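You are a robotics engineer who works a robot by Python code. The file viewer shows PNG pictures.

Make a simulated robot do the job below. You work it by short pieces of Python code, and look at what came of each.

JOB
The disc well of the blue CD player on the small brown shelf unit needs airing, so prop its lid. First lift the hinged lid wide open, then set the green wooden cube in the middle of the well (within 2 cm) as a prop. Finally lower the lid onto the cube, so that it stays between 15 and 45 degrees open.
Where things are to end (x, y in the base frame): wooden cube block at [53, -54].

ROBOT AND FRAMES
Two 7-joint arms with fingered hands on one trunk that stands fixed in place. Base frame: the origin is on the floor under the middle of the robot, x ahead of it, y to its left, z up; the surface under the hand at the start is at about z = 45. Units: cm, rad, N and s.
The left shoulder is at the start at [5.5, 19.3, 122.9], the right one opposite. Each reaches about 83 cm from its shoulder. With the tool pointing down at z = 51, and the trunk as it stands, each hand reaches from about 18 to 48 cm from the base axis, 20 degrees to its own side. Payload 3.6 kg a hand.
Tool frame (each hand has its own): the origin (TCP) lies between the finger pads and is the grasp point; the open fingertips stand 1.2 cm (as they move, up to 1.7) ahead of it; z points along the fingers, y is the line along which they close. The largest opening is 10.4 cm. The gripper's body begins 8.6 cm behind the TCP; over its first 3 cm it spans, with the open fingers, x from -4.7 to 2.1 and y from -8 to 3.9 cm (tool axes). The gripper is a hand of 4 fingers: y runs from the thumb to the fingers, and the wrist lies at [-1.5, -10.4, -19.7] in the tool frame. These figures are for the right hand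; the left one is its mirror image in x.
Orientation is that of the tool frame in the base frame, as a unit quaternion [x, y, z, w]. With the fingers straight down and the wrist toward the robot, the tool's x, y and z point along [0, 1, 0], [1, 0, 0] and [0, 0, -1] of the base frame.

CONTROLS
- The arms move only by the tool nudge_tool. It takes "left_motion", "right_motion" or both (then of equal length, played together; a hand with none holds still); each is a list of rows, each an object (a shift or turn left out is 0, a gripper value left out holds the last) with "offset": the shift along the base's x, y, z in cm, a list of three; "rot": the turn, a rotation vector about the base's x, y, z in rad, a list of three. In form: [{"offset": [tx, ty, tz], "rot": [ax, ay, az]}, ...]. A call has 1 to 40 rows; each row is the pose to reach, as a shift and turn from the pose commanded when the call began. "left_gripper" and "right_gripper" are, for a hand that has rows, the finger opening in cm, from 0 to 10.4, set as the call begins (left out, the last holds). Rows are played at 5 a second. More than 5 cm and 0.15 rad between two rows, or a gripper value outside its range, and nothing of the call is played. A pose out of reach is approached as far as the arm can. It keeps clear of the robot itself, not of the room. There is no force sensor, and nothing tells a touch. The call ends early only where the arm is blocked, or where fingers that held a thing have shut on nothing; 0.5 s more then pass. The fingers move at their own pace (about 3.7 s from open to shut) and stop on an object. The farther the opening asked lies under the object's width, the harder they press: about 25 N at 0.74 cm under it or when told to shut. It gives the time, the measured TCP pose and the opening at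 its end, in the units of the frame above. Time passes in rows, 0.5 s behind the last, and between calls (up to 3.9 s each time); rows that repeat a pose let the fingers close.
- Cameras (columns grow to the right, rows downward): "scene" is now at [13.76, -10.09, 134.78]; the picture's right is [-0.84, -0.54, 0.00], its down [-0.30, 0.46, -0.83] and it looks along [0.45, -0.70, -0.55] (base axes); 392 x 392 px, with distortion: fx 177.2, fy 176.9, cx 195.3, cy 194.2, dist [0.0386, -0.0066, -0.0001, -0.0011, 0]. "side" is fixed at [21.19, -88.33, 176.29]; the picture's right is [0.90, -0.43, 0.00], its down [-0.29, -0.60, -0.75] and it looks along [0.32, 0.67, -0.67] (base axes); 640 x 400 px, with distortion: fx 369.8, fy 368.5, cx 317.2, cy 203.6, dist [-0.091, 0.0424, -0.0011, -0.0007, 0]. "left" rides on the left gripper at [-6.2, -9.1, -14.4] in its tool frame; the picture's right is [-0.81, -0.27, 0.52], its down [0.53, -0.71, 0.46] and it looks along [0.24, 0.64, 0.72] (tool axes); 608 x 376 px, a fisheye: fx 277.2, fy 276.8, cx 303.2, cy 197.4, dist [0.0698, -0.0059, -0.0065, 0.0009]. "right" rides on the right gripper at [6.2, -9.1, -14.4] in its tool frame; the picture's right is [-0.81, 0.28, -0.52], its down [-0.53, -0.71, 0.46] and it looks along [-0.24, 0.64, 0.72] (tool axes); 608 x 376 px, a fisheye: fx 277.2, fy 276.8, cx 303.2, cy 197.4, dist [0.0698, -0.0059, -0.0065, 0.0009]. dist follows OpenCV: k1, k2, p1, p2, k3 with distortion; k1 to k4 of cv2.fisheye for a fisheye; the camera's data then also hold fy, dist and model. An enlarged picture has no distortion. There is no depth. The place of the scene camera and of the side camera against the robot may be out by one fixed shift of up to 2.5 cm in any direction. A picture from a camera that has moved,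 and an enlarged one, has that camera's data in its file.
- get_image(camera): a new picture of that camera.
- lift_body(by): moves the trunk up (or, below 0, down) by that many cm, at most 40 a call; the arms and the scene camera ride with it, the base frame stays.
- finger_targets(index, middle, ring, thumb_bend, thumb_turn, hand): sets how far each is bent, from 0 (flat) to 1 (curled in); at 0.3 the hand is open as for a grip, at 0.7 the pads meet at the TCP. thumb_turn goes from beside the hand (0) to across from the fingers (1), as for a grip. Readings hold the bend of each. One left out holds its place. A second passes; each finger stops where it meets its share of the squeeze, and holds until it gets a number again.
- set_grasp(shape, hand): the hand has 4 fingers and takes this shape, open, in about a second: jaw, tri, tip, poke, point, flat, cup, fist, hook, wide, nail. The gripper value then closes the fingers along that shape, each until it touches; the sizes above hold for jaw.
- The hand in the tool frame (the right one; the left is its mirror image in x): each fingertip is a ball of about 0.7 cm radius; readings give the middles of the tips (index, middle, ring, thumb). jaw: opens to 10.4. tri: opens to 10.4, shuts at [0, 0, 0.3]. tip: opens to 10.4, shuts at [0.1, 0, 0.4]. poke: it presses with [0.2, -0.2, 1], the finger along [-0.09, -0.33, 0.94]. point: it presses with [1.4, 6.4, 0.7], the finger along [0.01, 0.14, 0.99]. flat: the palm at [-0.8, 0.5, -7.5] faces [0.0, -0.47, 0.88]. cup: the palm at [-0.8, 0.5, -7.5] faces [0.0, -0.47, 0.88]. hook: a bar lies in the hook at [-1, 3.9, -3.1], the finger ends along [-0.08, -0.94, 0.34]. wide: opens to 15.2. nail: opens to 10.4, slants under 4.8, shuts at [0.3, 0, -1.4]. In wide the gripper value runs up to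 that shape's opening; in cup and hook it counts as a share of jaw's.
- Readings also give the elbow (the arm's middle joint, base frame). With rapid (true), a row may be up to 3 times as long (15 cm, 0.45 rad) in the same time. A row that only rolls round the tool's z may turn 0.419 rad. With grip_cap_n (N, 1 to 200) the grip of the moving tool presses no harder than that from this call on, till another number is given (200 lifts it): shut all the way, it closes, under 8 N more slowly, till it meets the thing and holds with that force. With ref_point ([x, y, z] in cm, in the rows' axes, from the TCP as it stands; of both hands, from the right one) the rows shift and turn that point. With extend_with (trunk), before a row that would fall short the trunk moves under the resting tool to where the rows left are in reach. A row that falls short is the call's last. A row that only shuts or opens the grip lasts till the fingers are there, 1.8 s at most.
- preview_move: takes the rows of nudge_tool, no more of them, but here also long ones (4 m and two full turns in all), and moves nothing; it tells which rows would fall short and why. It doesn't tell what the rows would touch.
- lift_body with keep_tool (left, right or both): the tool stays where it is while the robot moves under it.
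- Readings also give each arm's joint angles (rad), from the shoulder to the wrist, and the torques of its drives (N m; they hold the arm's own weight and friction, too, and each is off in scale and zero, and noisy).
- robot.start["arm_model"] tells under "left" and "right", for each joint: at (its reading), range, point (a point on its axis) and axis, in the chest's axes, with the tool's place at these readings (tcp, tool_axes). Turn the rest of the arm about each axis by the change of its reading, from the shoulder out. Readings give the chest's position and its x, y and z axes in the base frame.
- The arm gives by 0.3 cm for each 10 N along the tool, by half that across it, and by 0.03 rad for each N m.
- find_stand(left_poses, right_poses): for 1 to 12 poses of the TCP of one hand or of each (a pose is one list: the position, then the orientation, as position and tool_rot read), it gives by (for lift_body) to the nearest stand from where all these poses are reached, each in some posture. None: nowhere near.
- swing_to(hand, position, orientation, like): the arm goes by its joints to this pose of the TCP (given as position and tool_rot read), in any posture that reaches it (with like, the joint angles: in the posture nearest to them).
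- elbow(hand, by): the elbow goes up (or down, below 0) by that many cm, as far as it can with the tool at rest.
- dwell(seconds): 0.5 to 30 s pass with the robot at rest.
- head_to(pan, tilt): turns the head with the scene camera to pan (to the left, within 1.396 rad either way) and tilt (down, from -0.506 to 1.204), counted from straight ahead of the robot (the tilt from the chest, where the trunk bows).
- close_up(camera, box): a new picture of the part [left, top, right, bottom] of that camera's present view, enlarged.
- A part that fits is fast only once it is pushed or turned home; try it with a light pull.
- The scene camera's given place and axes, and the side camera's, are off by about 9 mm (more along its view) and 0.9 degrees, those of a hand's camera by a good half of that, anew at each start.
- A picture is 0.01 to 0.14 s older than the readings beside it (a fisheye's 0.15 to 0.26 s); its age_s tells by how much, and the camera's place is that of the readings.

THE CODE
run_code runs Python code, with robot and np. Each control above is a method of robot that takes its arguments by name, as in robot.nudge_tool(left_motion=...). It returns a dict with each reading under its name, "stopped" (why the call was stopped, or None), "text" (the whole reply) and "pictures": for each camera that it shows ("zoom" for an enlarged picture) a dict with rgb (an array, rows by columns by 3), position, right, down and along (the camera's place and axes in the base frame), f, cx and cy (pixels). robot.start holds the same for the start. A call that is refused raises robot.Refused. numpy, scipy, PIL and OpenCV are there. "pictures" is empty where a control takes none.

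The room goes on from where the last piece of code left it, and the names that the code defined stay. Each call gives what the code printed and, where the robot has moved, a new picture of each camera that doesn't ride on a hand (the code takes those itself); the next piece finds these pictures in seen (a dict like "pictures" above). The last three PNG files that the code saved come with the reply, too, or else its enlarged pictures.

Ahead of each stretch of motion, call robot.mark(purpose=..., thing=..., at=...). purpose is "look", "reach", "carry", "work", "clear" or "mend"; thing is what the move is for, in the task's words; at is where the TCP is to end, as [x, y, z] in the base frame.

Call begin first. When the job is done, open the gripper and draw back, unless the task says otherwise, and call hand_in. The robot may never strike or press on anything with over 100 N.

Request:
begin()

```text
The code runs in /workdir/runs/start0.
t: 0.0
left_position: [41.99, -0.49, 142.94]
left_tool_rot: [0.707, 0.707, 0.0, 0.0]
left_width: 10.36
left_shape: jaw
left_bend: [0.3, 0.3, 0.3, 0.3, 0.97]
left_fingertips: [[-0.61, 5.78, 0.3], [1.15, 5.92, 0.41], [2.72, 5.99, -0.06], [-0.02, -5.92, 0.26]]
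left_joint angles: [2.805, 0.25, -1.34, 1.321, -1.445, 1.887, -2.026]
left_joint torques: [6.84, 1.75, 6.1, -2.96, -0.4, -0.37, 0.05]
left_elbow: [25.39, 24.13, 146.44]
right_position: [28.92, -30.45, 139.94]
right_tool_rot: [0.707, 0.707, -0.001, 0.0]
right_width: 10.36
right_shape: jaw
right_bend: [0.3, 0.3, 0.3, 0.3, 0.97]
right_fingertips: [[0.65, 5.69, 0.28], [-1.16, 5.89, 0.43], [-2.81, 5.89, 0.04], [0.02, -5.9, 0.23]]
right_joint angles: [0.656, 2.061, 0.785, 1.843, -1.03, 1.759, -2.538]
right_joint torques: [3.14, 8.35, 3.58, -5.5, -0.43, -0.51, -0.02]
right_elbow: [3.08, -46.01, 139.31]
trunk travel left (down, up): [-45.7, 7.9]
chest position: [3.63, -0.05, 123.68]
chest axes: [[0.9253, 0.0002, -0.3793], [-0.0002, 1.0, 0.0], [0.3793, 0.0001, 0.9253]]
head pan, tilt: [-0.995, 0.586]
at 0 s; pictures: scene, side
```

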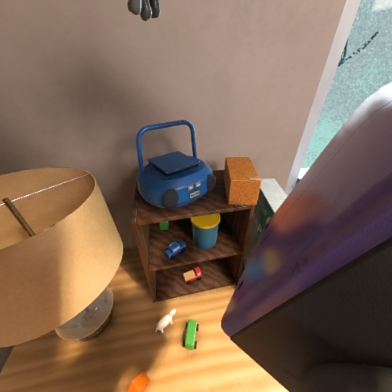

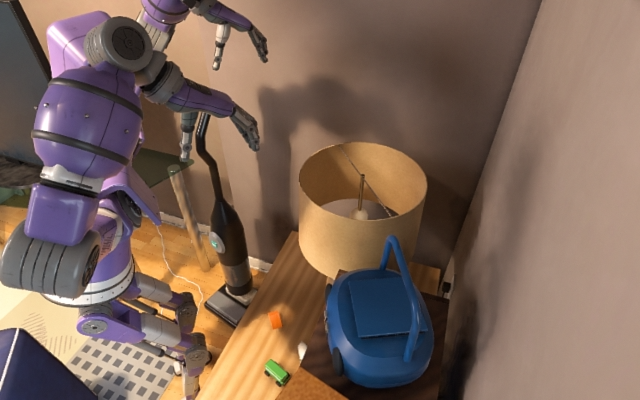

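```python
import numpy as np, cv2
from PIL import Image
print(robot.start.keys())
print(robot.start['arm_model'])
for k,v in robot.start['pictures'].items():
    print(k,{a:b for a,b in v.items() if a!='rgb'})
r=robot.close_up(camera='scene',box=[125,110,275,260]); z1=r['pictures']['zoom']; print(r['text'], {a:b for a,b in z1.items() if a!='rgb'}, z1['rgb'].shape)
r=robot.close_up(camera='side',box=[290,225,465,400]); z2=r['pictures']['zoom']; print({a:b for a,b in z2.items() if a!='rgb'})
```

```text
dict_keys(['stopped', 'text', 't', 'left_position', 'left_tool_rot', 'left_width', 'left_shape', 'left_bend', 'left_fingertips', 'left_joint angles', 'left_joint torques', 'left_elbow', 'right_position', 'right_tool_rot', 'right_width', 'right_shape', 'right_bend', 'right_fingertips', 'right_joint angles', 'right_joint torques', 'right_elbow', 'trunk travel left (down, up)', 'chest position', 'chest axes', 'head pan, tilt', 'pictures', 'arm_model'])
{'left': {'at': [2.80544, 0.24958, -1.34076, 1.32087, -1.44496, 1.88635, -2.02703], 'range': [[-1.15192, 2.96706], [-0.40143, 2.56563], [-2.56563, 2.56563], [0.03491, 2.51327], [-2.86234, 2.86234], [-2.00713, 2.00713], [-3.00197, 3.00197]], 'point': [[2.0, 12.46, 0.0], [2.0, 19.26, 0.0], [4.99, 21.57, 8.56], [11.58, 24.21, 29.42], [12.09, 17.73, 36.57], [11.06, 1.02, 46.74], [15.79, 1.02, 43.93]], 'axis': [[0.0, -1.0, 0.0], [-0.944, 0.0, 0.3299], [-0.3197, -0.2469, -0.9148], [0.9377, -0.2209, -0.2681], [0.0526, 0.8531, -0.5191], [0.4584, 0.4412, 0.7715], [-0.8597, 0.0, 0.5108]], 'slides': [False, False, False, False, False, False, False], 'tcp': [28.21, -0.48, 32.45], 'tool_axes': [[-0.0003, 1.0, -0.0007], [0.9253, 0.0006, 0.3792], [0.3792, -0.0005, -0.9253]]}, 'right': {'at': [0.65555, 2.06071, 0.78505, 1.84377, -1.02887, 1.75929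, -2.53684], 'range': [[-1.15192, 2.96706], [-0.40143, 2.56563], [-2.56563, 2.56563], [0.03491, 2.51327], [-2.86234, 2.86234], [-2.00713, 2.00713], [-3.00197, 3.00197]], 'point': [[2.0, -12.46, 0.0], [2.0, -19.26, 0.0], [-0.69, -27.52, 3.49], [-6.42, -45.82, 14.34], [-4.77, -42.9, 23.4], [0.15, -31.97, 38.89], [4.88, -31.96, 36.08]], 'axis': [[0.0, -1.0, 0.0], [-0.7927, 0.0, -0.6096], [-0.2868, -0.8824, 0.373], [-0.9408, 0.3328, 0.064], [0.2512, 0.5581, 0.7908], [-0.2903, 0.8229, -0.4885], [0.8599, 0.0004, -0.5105]], 'slides': [False, False, False, False, False, False, False], 'tcp': [17.3, -30.46, 24.6], 'tool_axes': [[-0.0001, 1.0, 0.0005], [0.9252, -0.0001, 0.3795], [0.3795, 0.0005, -0.9252]]}}
scene {'position': array([ 13.76, -10.09, 134.78]), 'right': array([-0.8386, -0.5448,  0.    ]), 'down': array([-0.3013,  0.4638, -0.8331]), 'along': array([ 0.4539, -0.6986, -0.5531]), 'f': 177.2, 'cx': 195.3, 'cy': 194.2, 'fy': 176.9, 'dist': array([ 0.0386, -0.0066, -0.0001, -0.0011,  0.    ]), 'model': 'radial', 'age_s': 0.048}
right {'position': array([ 19.8 , -24.06, 154.2 ]), 'right': array([ 0.2751, -0.8106,  0.5169]), 'down': array([-0.7124, -0.5329, -0.4565]), 'along': array([ 0.6455, -0.2427, -0.7242]), 'f': 277.2, 'cx': 303.2, 'cy': 197.4, 'fy': 276.8, 'dist': array([ 0.0698, -0.0059, -0.0065,  0.0009]), 'model': 'fisheye', 'age_s': 0.188}
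left {'position': array([ 32.86,  -6.84, 157.27]), 'right': array([-0.2742, -0.8106, -0.5173]), 'down': array([-0.7137,  0.5321, -0.4556]), 'along': array([ 0.6446,  0.2443, -0.7244]), 'f': 277.2, 'cx': 303.2, 'cy': 197.4, 'fy': 276.8, 'dist': array([ 0.0698, -0.0059, -0.0065,  0.0009]), 'model': 'fisheye', 'age_s': 0.179}
side {'position': array([ 21.19, -88.33, 176.29]), 'right': array([ 0.9015, -0.4327,  0.    ]), 'down': array([-0.2881, -0.6003, -0.7461]), 'along': array([ 0.3228,  0.6726, -0.6659]), 'f': 369.8, 'cx': 317.2, 'cy': 203.6, 'fy': 368.5, 'dist': array([-0.091 ,  0.0424, -0.0011, -0.0007,  0.    ]), 'model': 'radial', 'age_s': 0.058}
2.63 times; it has an f, cx and cy of its own {'position': array([ 13.76, -10.09, 134.78]), 'right': array([-0.8386, -0.5448,  0.    ]), 'down': array([-0.3013,  0.4638, -0.8331]), 'along': array([ 0.4539, -0.6986, -0.5531]), 'f': 465.4, 'cx': 183.5, 'cy': 219.6, 'age_s': 0.048} (392, 392, 3)
{'position': array([ 21.19, -88.33, 176.29]), 'right': array([ 0.9015, -0.4327,  0.    ]), 'down': array([-0.2881, -0.6003, -0.7461]), 'along': array([ 0.3228,  0.6726, -0.6659]), 'f': 801.4, 'cx': 183.8, 'cy': -46.7, 'age_s': 0.058}
at 0 s; pictures: 002_zoom.png, 003_zoom.png
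```

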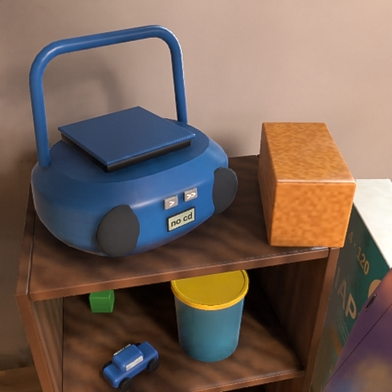

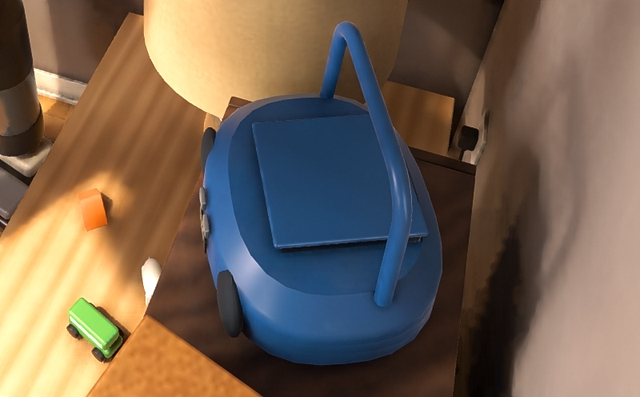

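```python
def save(p,name,s=1):
    im=Image.fromarray(p['rgb'] if isinstance(p,dict) else p)
    if s!=1: im=im.resize((int(im.width*s),int(im.height*s)),Image.LANCZOS)
    im.save(name)
zs_lid=robot.close_up(camera='scene',box=[140,130,206,196])['pictures']['zoom']; save(zs_lid,'a.png',2.5)
zd_lid=robot.close_up(camera='side',box=[325,260,445,345])['pictures']['zoom']; save(zd_lid,'b.png',2)
zs_cube=robot.close_up(camera='scene',box=[135,200,201,266])['pictures']['zoom']; save(zs_cube,'c.png',2.5)
print(zs_lid['rgb'].shape,zd_lid['rgb'].shape)
```

```text
(392, 392, 3) (397, 640, 3)
at 0 s; pictures: a.png, b.png, c.png
```

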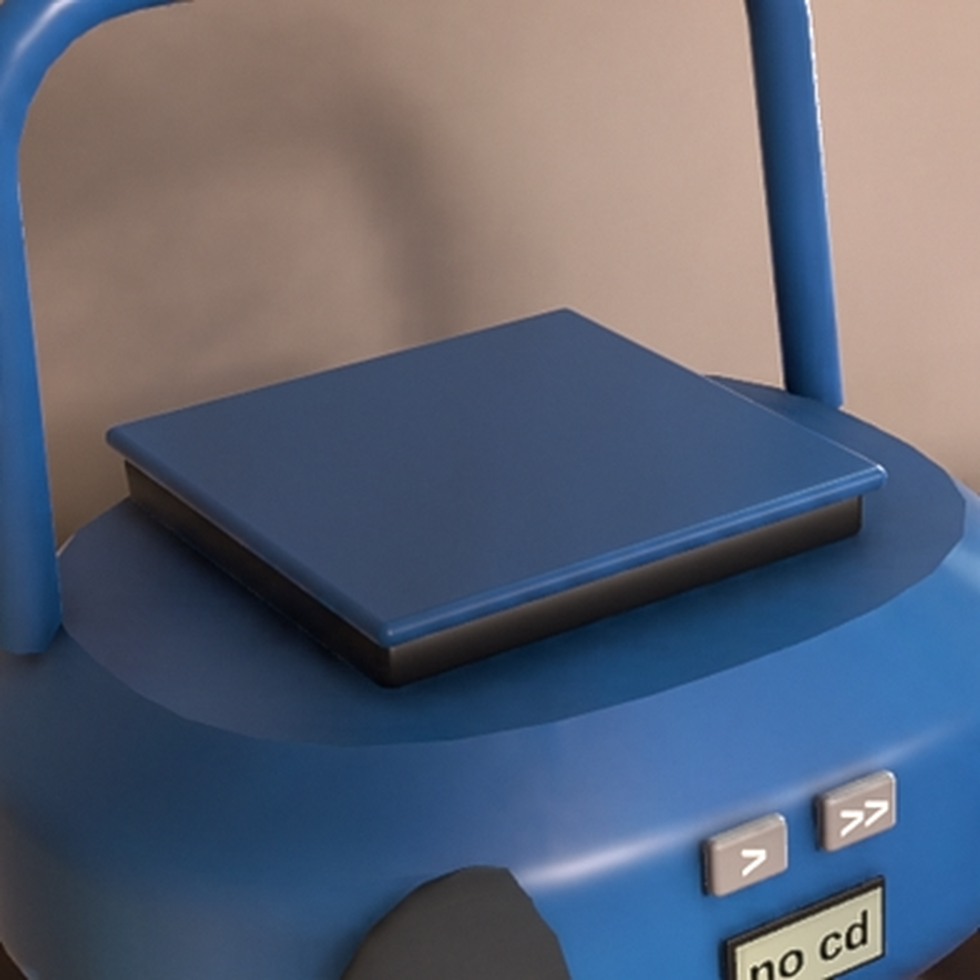

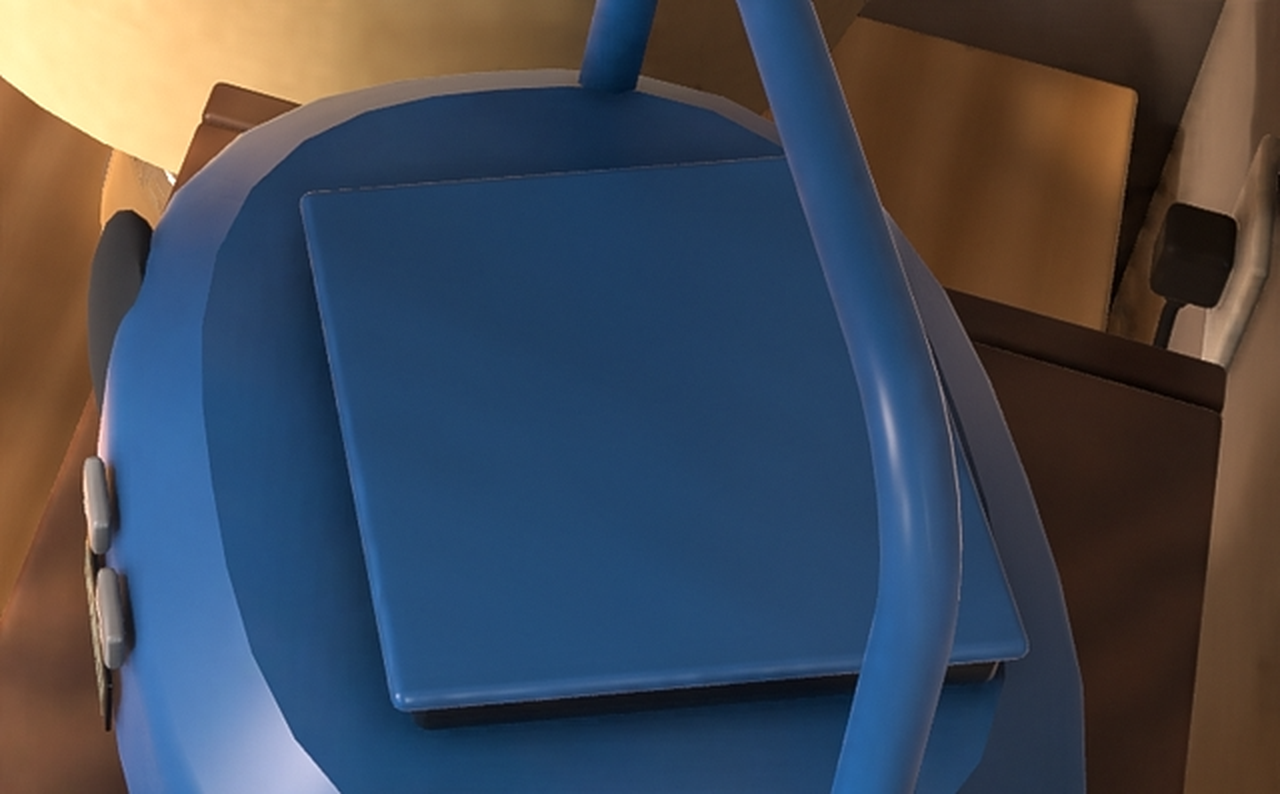

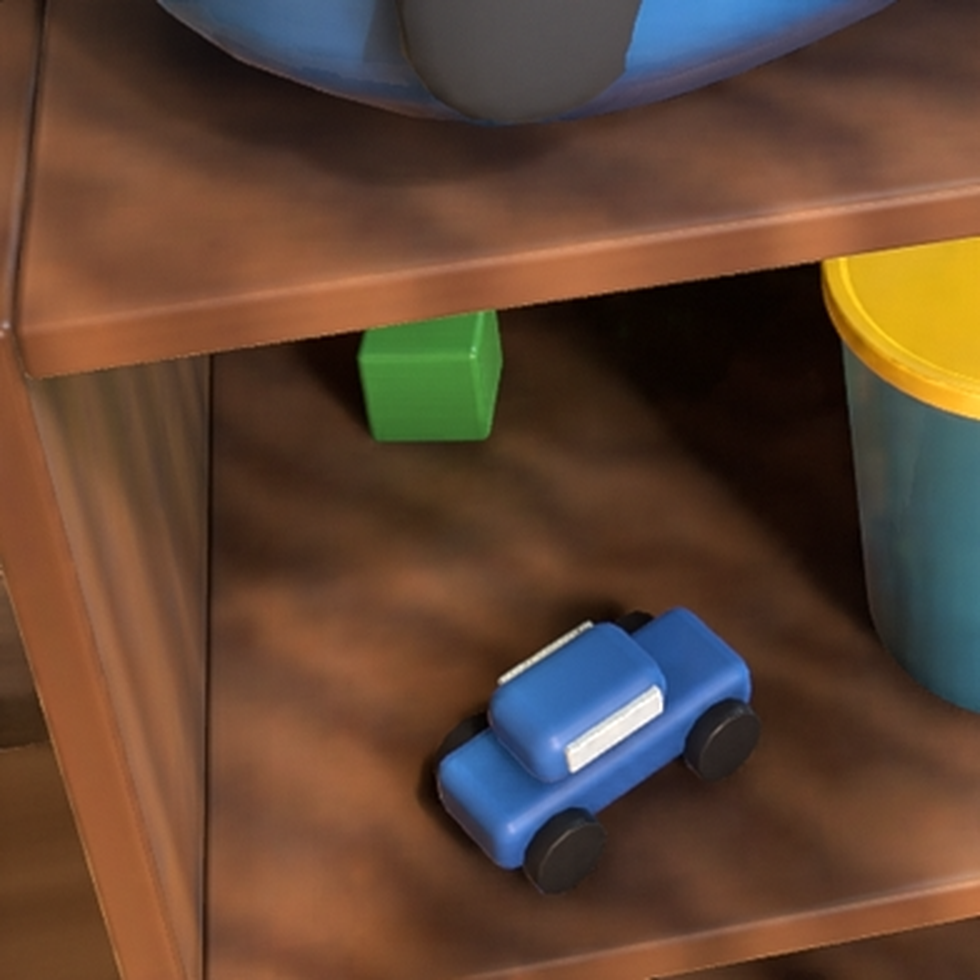

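```python
save(robot.start['pictures']['right'],'a.png',2);save(robot.start['pictures']['left'],'b.png',2);save(robot.start['pictures']['scene'],'c.png',2.5)
```

```text
at 0 s; pictures: a.png, b.png, c.png
```

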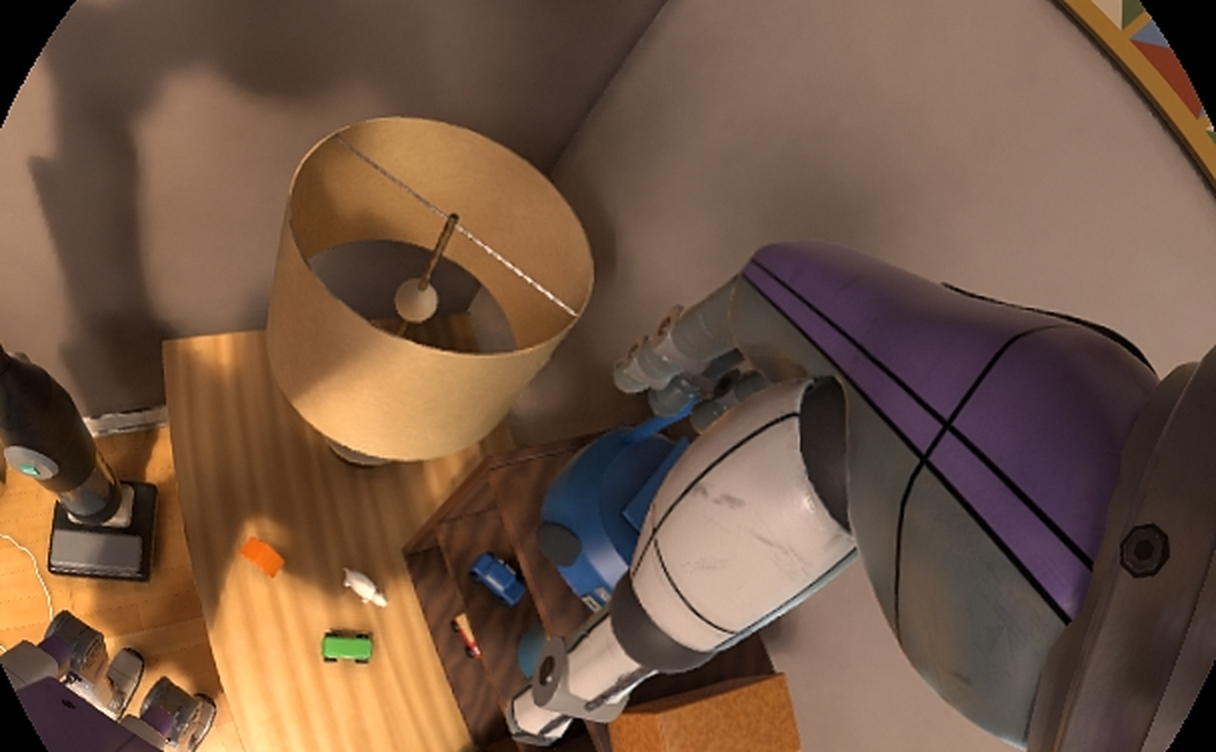

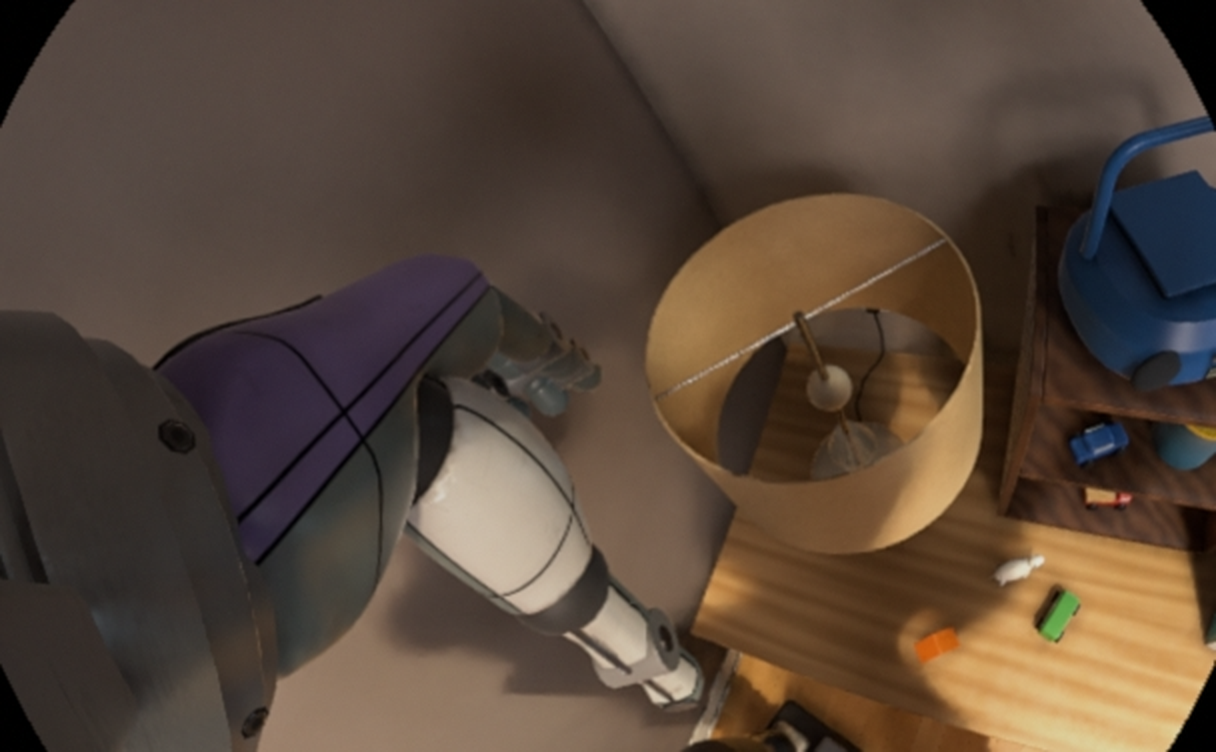

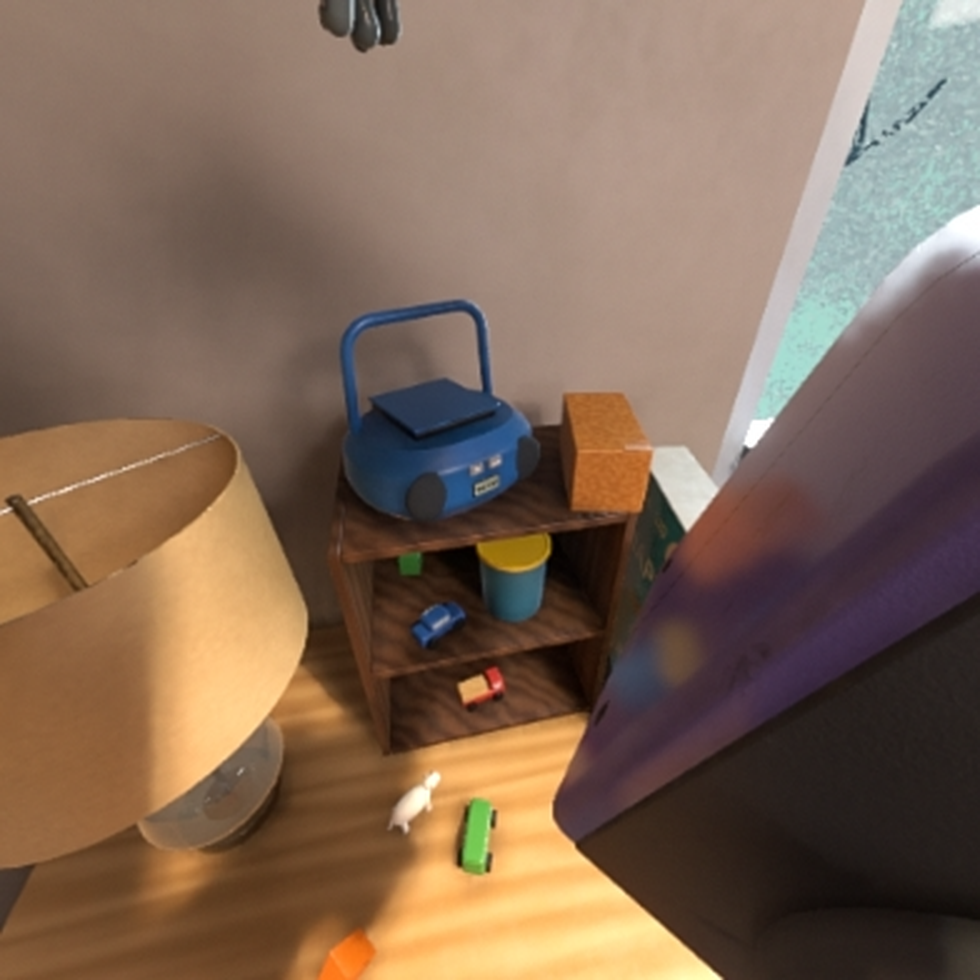

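```python
from scipy.spatial.transform import Rotation as Rot
from scipy.optimize import least_squares
np.set_printoptions(precision=2,suppress=True,linewidth=150)
def camR(p): return np.array([p['right'],p['down'],p['along']]).T
def Kof(p): return np.array([[p['f'],0,p['cx']],[0,p.get('fy',p['f']),p['cy']],[0,0,1.]])
def ray(p,u,v,s=1):
    u=(u+0.5)/s-0.5; v=(v+0.5)/s-0.5
    pt=np.array([[[u,v]]],float)
    if p.get('model')=='fisheye': xy=cv2.fisheye.undistortPoints(pt,Kof(p),np.array(p['dist'],float))[0,0]
    elif 'dist' in p: xy=cv2.undistortPoints(pt,Kof(p),np.array(p['dist'],float))[0,0]
    else: xy=np.array([(u-p['cx'])/p['f'],(v-p['cy'])/p['f']])
    d=camR(p)@np.array([xy[0],xy[1],1]); return np.array(p['position'],float),d/np.linalg.norm(d)
def proj(p,X,s=1):
    X=np.atleast_2d(np.array(X,float)); c=(X-p['position'])@camR(p)
    if p.get('model')=='fisheye':
        r=np.hypot(c[:,0],c[:,1]); th=np.arctan2(r,c[:,2]); k=p['dist']; td=th*(1+k[0]*th**2+k[1]*th**4+k[2]*th**6+k[3]*th**8)
        uv=np.stack([p['f']*td*c[:,0]/r+p['cx'],p['fy']*td*c[:,1]/r+p['cy']],1)
    else:
        uv=cv2.projectPoints(c,np.zeros(3),np.zeros(3),Kof(p),np.array(p.get('dist',np.zeros(5)),float))[0][:,0]
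    return (uv+0.5)*s-0.5
def tri(*rays):
    A=np.zeros((3,3));b=np.zeros(3)
    for o,d in rays:
        M=np.eye(3)-np.outer(d,d);A+=M;b+=M@o
    X=np.linalg.solve(A,b)
    return X,[round(float(np.linalg.norm(np.cross(X-o,d))),2) for o,d in rays]
def onz(r,z): o,d=r; return o+d*(z-o[2])/d[2]
P0=robot.start['pictures']
# lid corners
print('FL',tri(ray(zs_lid,388,632,2.5),ray(zd_lid,303,196,2)))
print('FR',tri(ray(zs_lid,884,470,2.5),ray(zd_lid,394,700,2)))
print('BR',tri(ray(zs_lid,566,309,2.5),ray(zd_lid,1026,648,2)))
print('FL3',tri(ray(zs_lid,388,632,2.5),ray(zd_lid,303,196,2),ray(P0['left'],1168,294,2)))
print('FL4',tri(ray(zs_lid,388,632,2.5),ray(zd_lid,303,196,2),ray(P0['left'],1168,294,2),ray(P0['right'],622,514,2)))
print('BL',tri(ray(zs_lid,107,432,2.5),ray(P0['left'],1111,195,2)))
print('bus',tri(ray(P0['scene'],478,835,2.5),ray(z2,95,325),ray(P0['left'],1059,616,2),ray(P0['right'],347,645,2)))
print('shelf top FL',tri(ray(zs_cube,3,328,2.5),ray(zd_lid,217,85,2)))
print('car',tri(ray(zs_cube,585,700,2.5),ray(P0['left'],1100,442,2),ray(P0['right'],497,576,2)))
```

```text
FL (array([ 48.67, -47.19, 109.59]), [0.07, 0.07])
FR (array([ 43.99, -59.6 , 109.84]), [0.16, 0.16])
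BR (array([ 57.08, -64.4 , 109.69]), [0.19, 0.19])
FL3 (array([ 48.74, -46.49, 108.86]), [1.02, 0.33, 1.14])
FL4 (array([ 48.58, -46.23, 108.67]), [1.31, 0.59, 0.82, 0.83])
BL (array([ 59.58, -49.38, 110.62]), [0.45, 0.45])
bus (array([ 31.74, -32.2 ,  48.26]), [1.62, 0.77, 0.86, 0.83])
shelf top FL (array([ 53.12, -34.87,  96.48]), [0.53, 0.53])
car (array([ 47.02, -44.25,  77.62]), [1.22, 1.11, 0.35])
at 0 s; pictures: none, as the robot has not moved
```

```python
zl1=robot.close_up(camera='left',box=[480,50,608,200])['pictures']['zoom']; save(zl1,'a.png',2)
zl2=robot.close_up(camera='left',box=[440,200,608,350])['pictures']['zoom']; save(zl2,'b.png',2)
zr1=robot.close_up(camera='right',box=[110,200,410,376])['pictures']['zoom']; save(zr1,'c.png',2)
for z in (zl1,zl2,zr1): print({a:b for a,b in z.items() if a!='rgb'},z['rgb'].shape)
```

```text
{'position': array([ 32.86,  -6.84, 157.27]), 'right': array([-0.27, -0.81, -0.52]), 'down': array([-0.71,  0.53, -0.46]), 'along': array([ 0.64,  0.24, -0.72]), 'f': 281.6, 'cx': 3.9, 'cy': 603.8, 'age_s': 0.179} (608, 608, 3)
{'position': array([ 32.86,  -6.84, 157.27]), 'right': array([-0.27, -0.81, -0.52]), 'down': array([-0.71,  0.53, -0.46]), 'along': array([ 0.64,  0.24, -0.72]), 'f': 284.8, 'cx': -3.0, 'cy': -3.0, 'age_s': 0.179} (608, 608, 3)
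{'position': array([ 19.8 , -24.06, 154.2 ]), 'right': array([ 0.28, -0.81,  0.52]), 'down': array([-0.71, -0.53, -0.46]), 'along': array([ 0.65, -0.24, -0.72]), 'f': 437.7, 'cx': 408.3, 'cy': 112.7, 'age_s': 0.188} (608, 608, 3)
at 0 s; pictures: a.png, b.png, c.png
```

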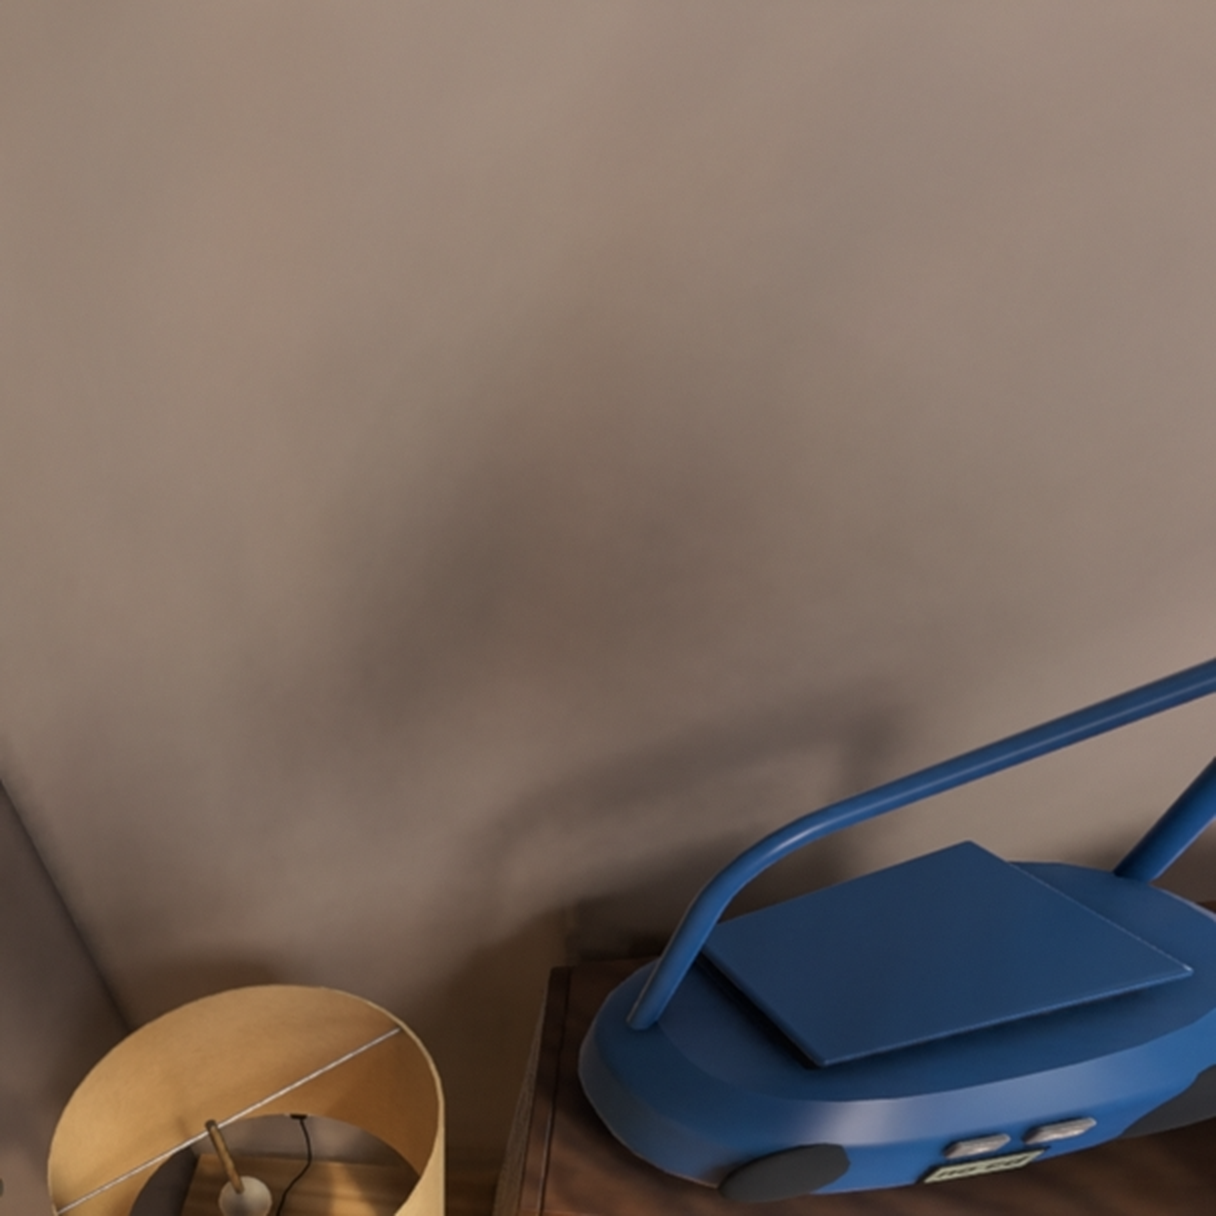

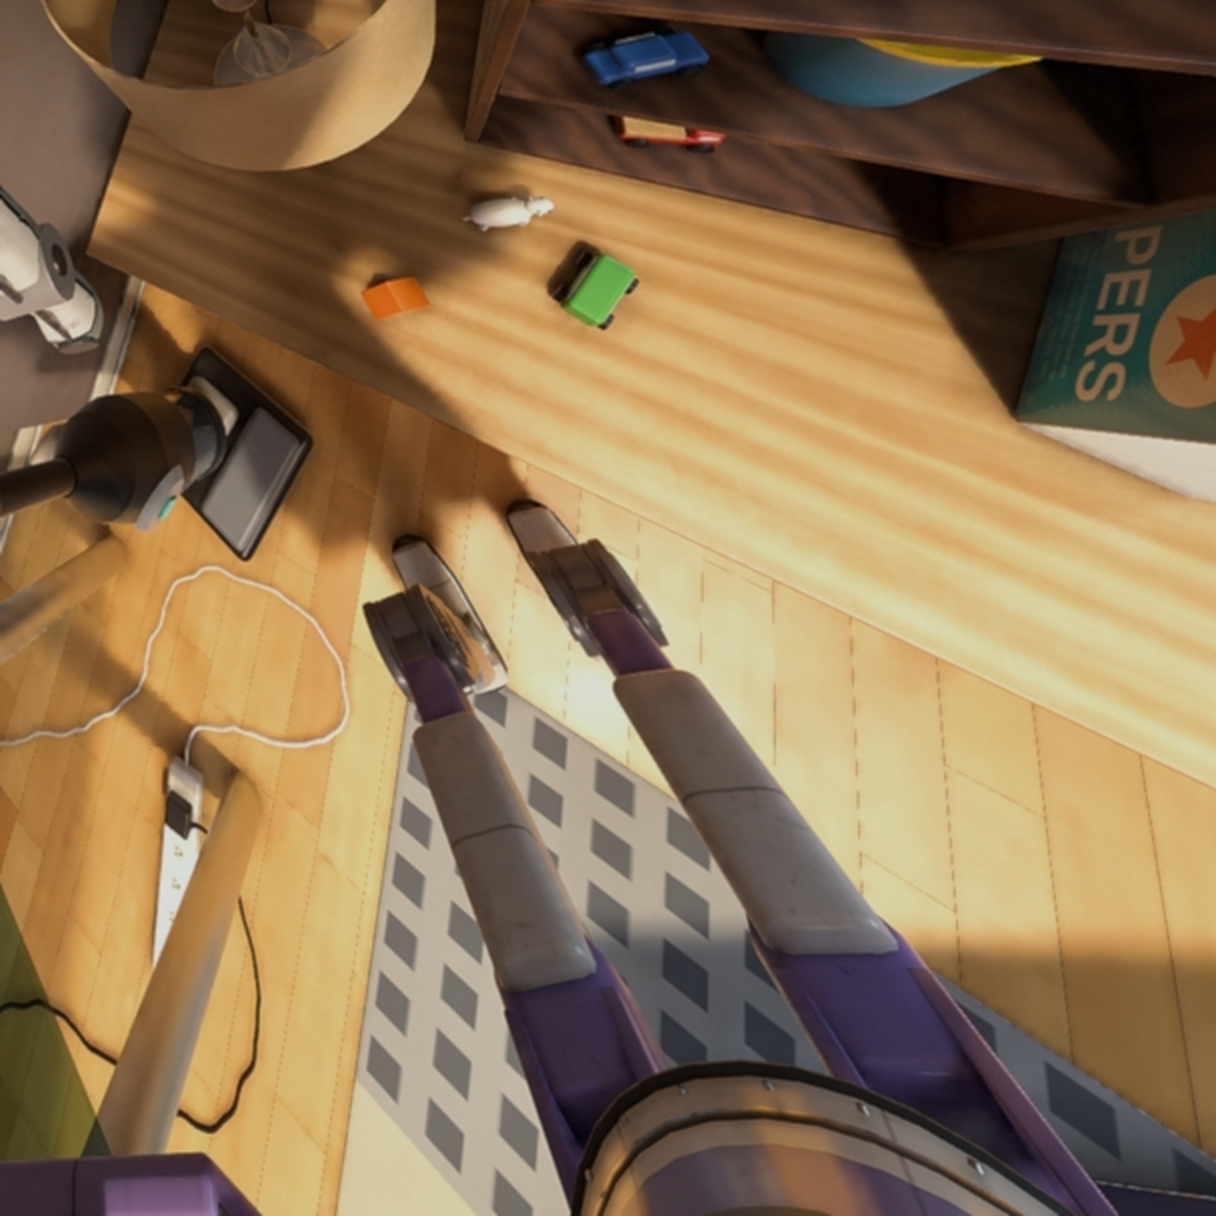

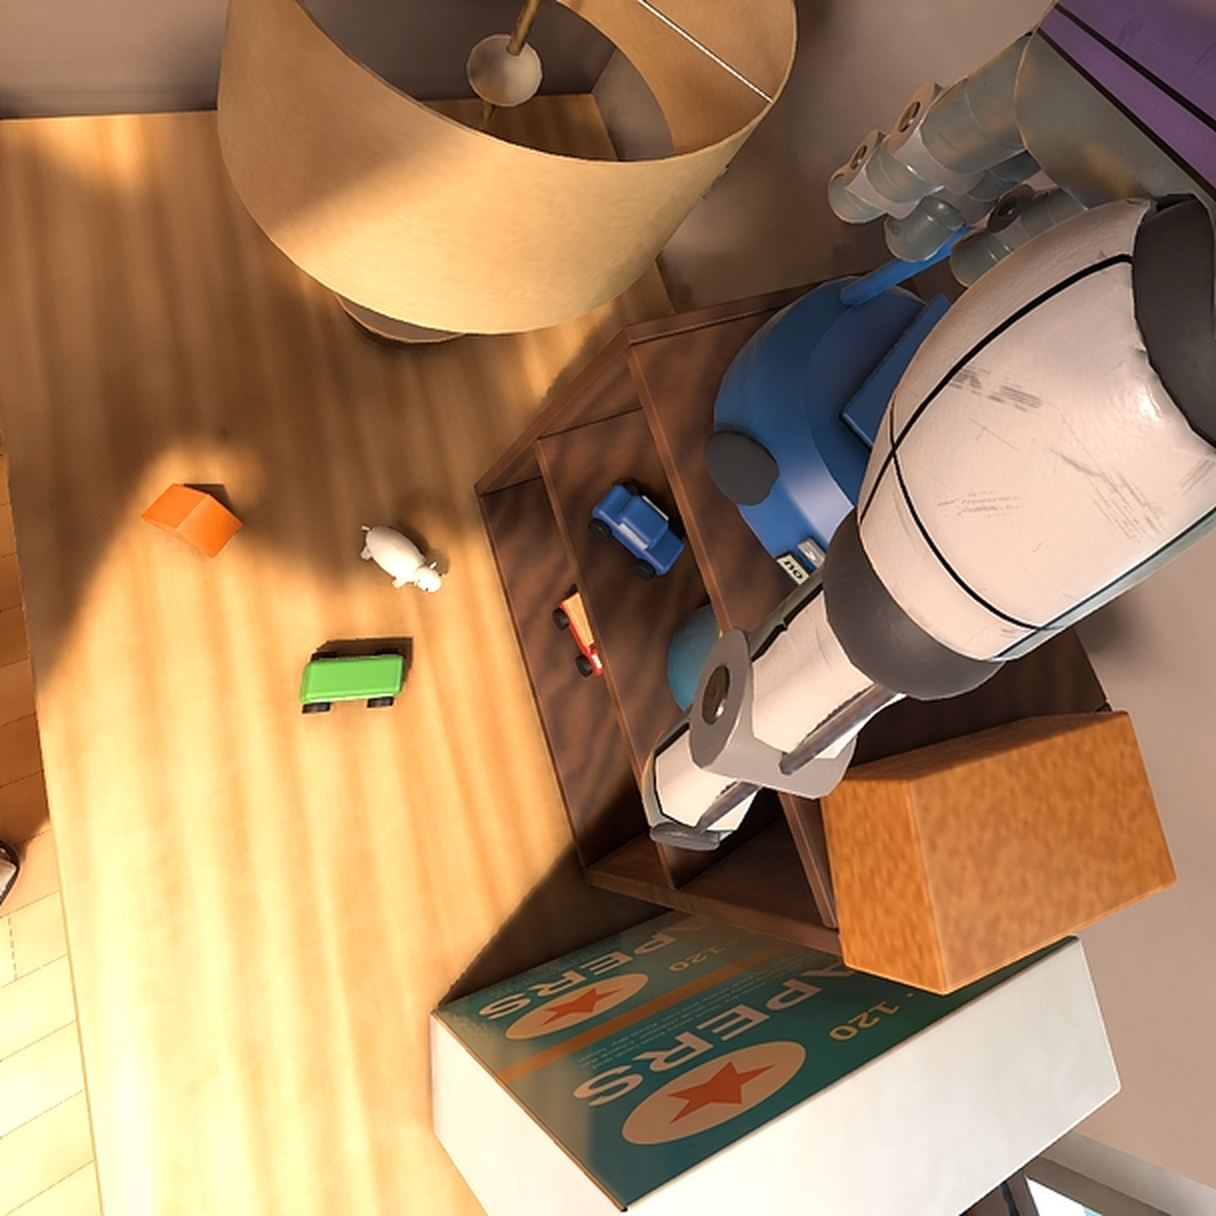

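```python
zd_h=robot.close_up(camera='side',box=[160,20,300,180])['pictures']['zoom']; save(zd_h,'a.png',2)
zs_h=robot.close_up(camera='scene',box=[112,0,178,66])['pictures']['zoom']; save(zs_h,'b.png',2)
zs_t=robot.close_up(camera='scene',box=[110,242,260,392])['pictures']['zoom']; save(zs_t,'c.png',2.5)
def tips(st,h):
    R=Rot.from_quat(st[h+'_tool_rot']).as_matrix(); return np.array(st[h+'_position'])+np.array(st[h+'_fingertips'])@R.T
print(proj(zd_h,tips(robot.start,'right'),2)); print(proj(zd_h,tips(robot.start,'left'),2)); print(proj(zs_h,tips(robot.start,'right'),2))
print(proj(P0['right'],tips(robot.start,'right'),2));print(proj(P0['left'],tips(robot.start,'left'),2))
```

```text
[[725.2  604.72]
 [745.18 629.96]
 [757.63 642.92]
 [421.45 686.11]]
[[796.75 219.68]
 [788.3  209.83]
 [778.78 190.37]
 [564.94 253.66]]
[[ 278.31  251.93]
 [ 404.51  309.26]
 [ 512.41  287.72]
 [1438.52   51.33]]
[[638.   373.44]
 [673.01 396.3 ]
 [710.24 413.5 ]
 [554.51 676.24]]
[[576.84 371.72]
 [542.7  394.43]
 [505.48 408.5 ]
 [662.66 675.3 ]]
at 0 s; pictures: a.png, b.png, c.png
```

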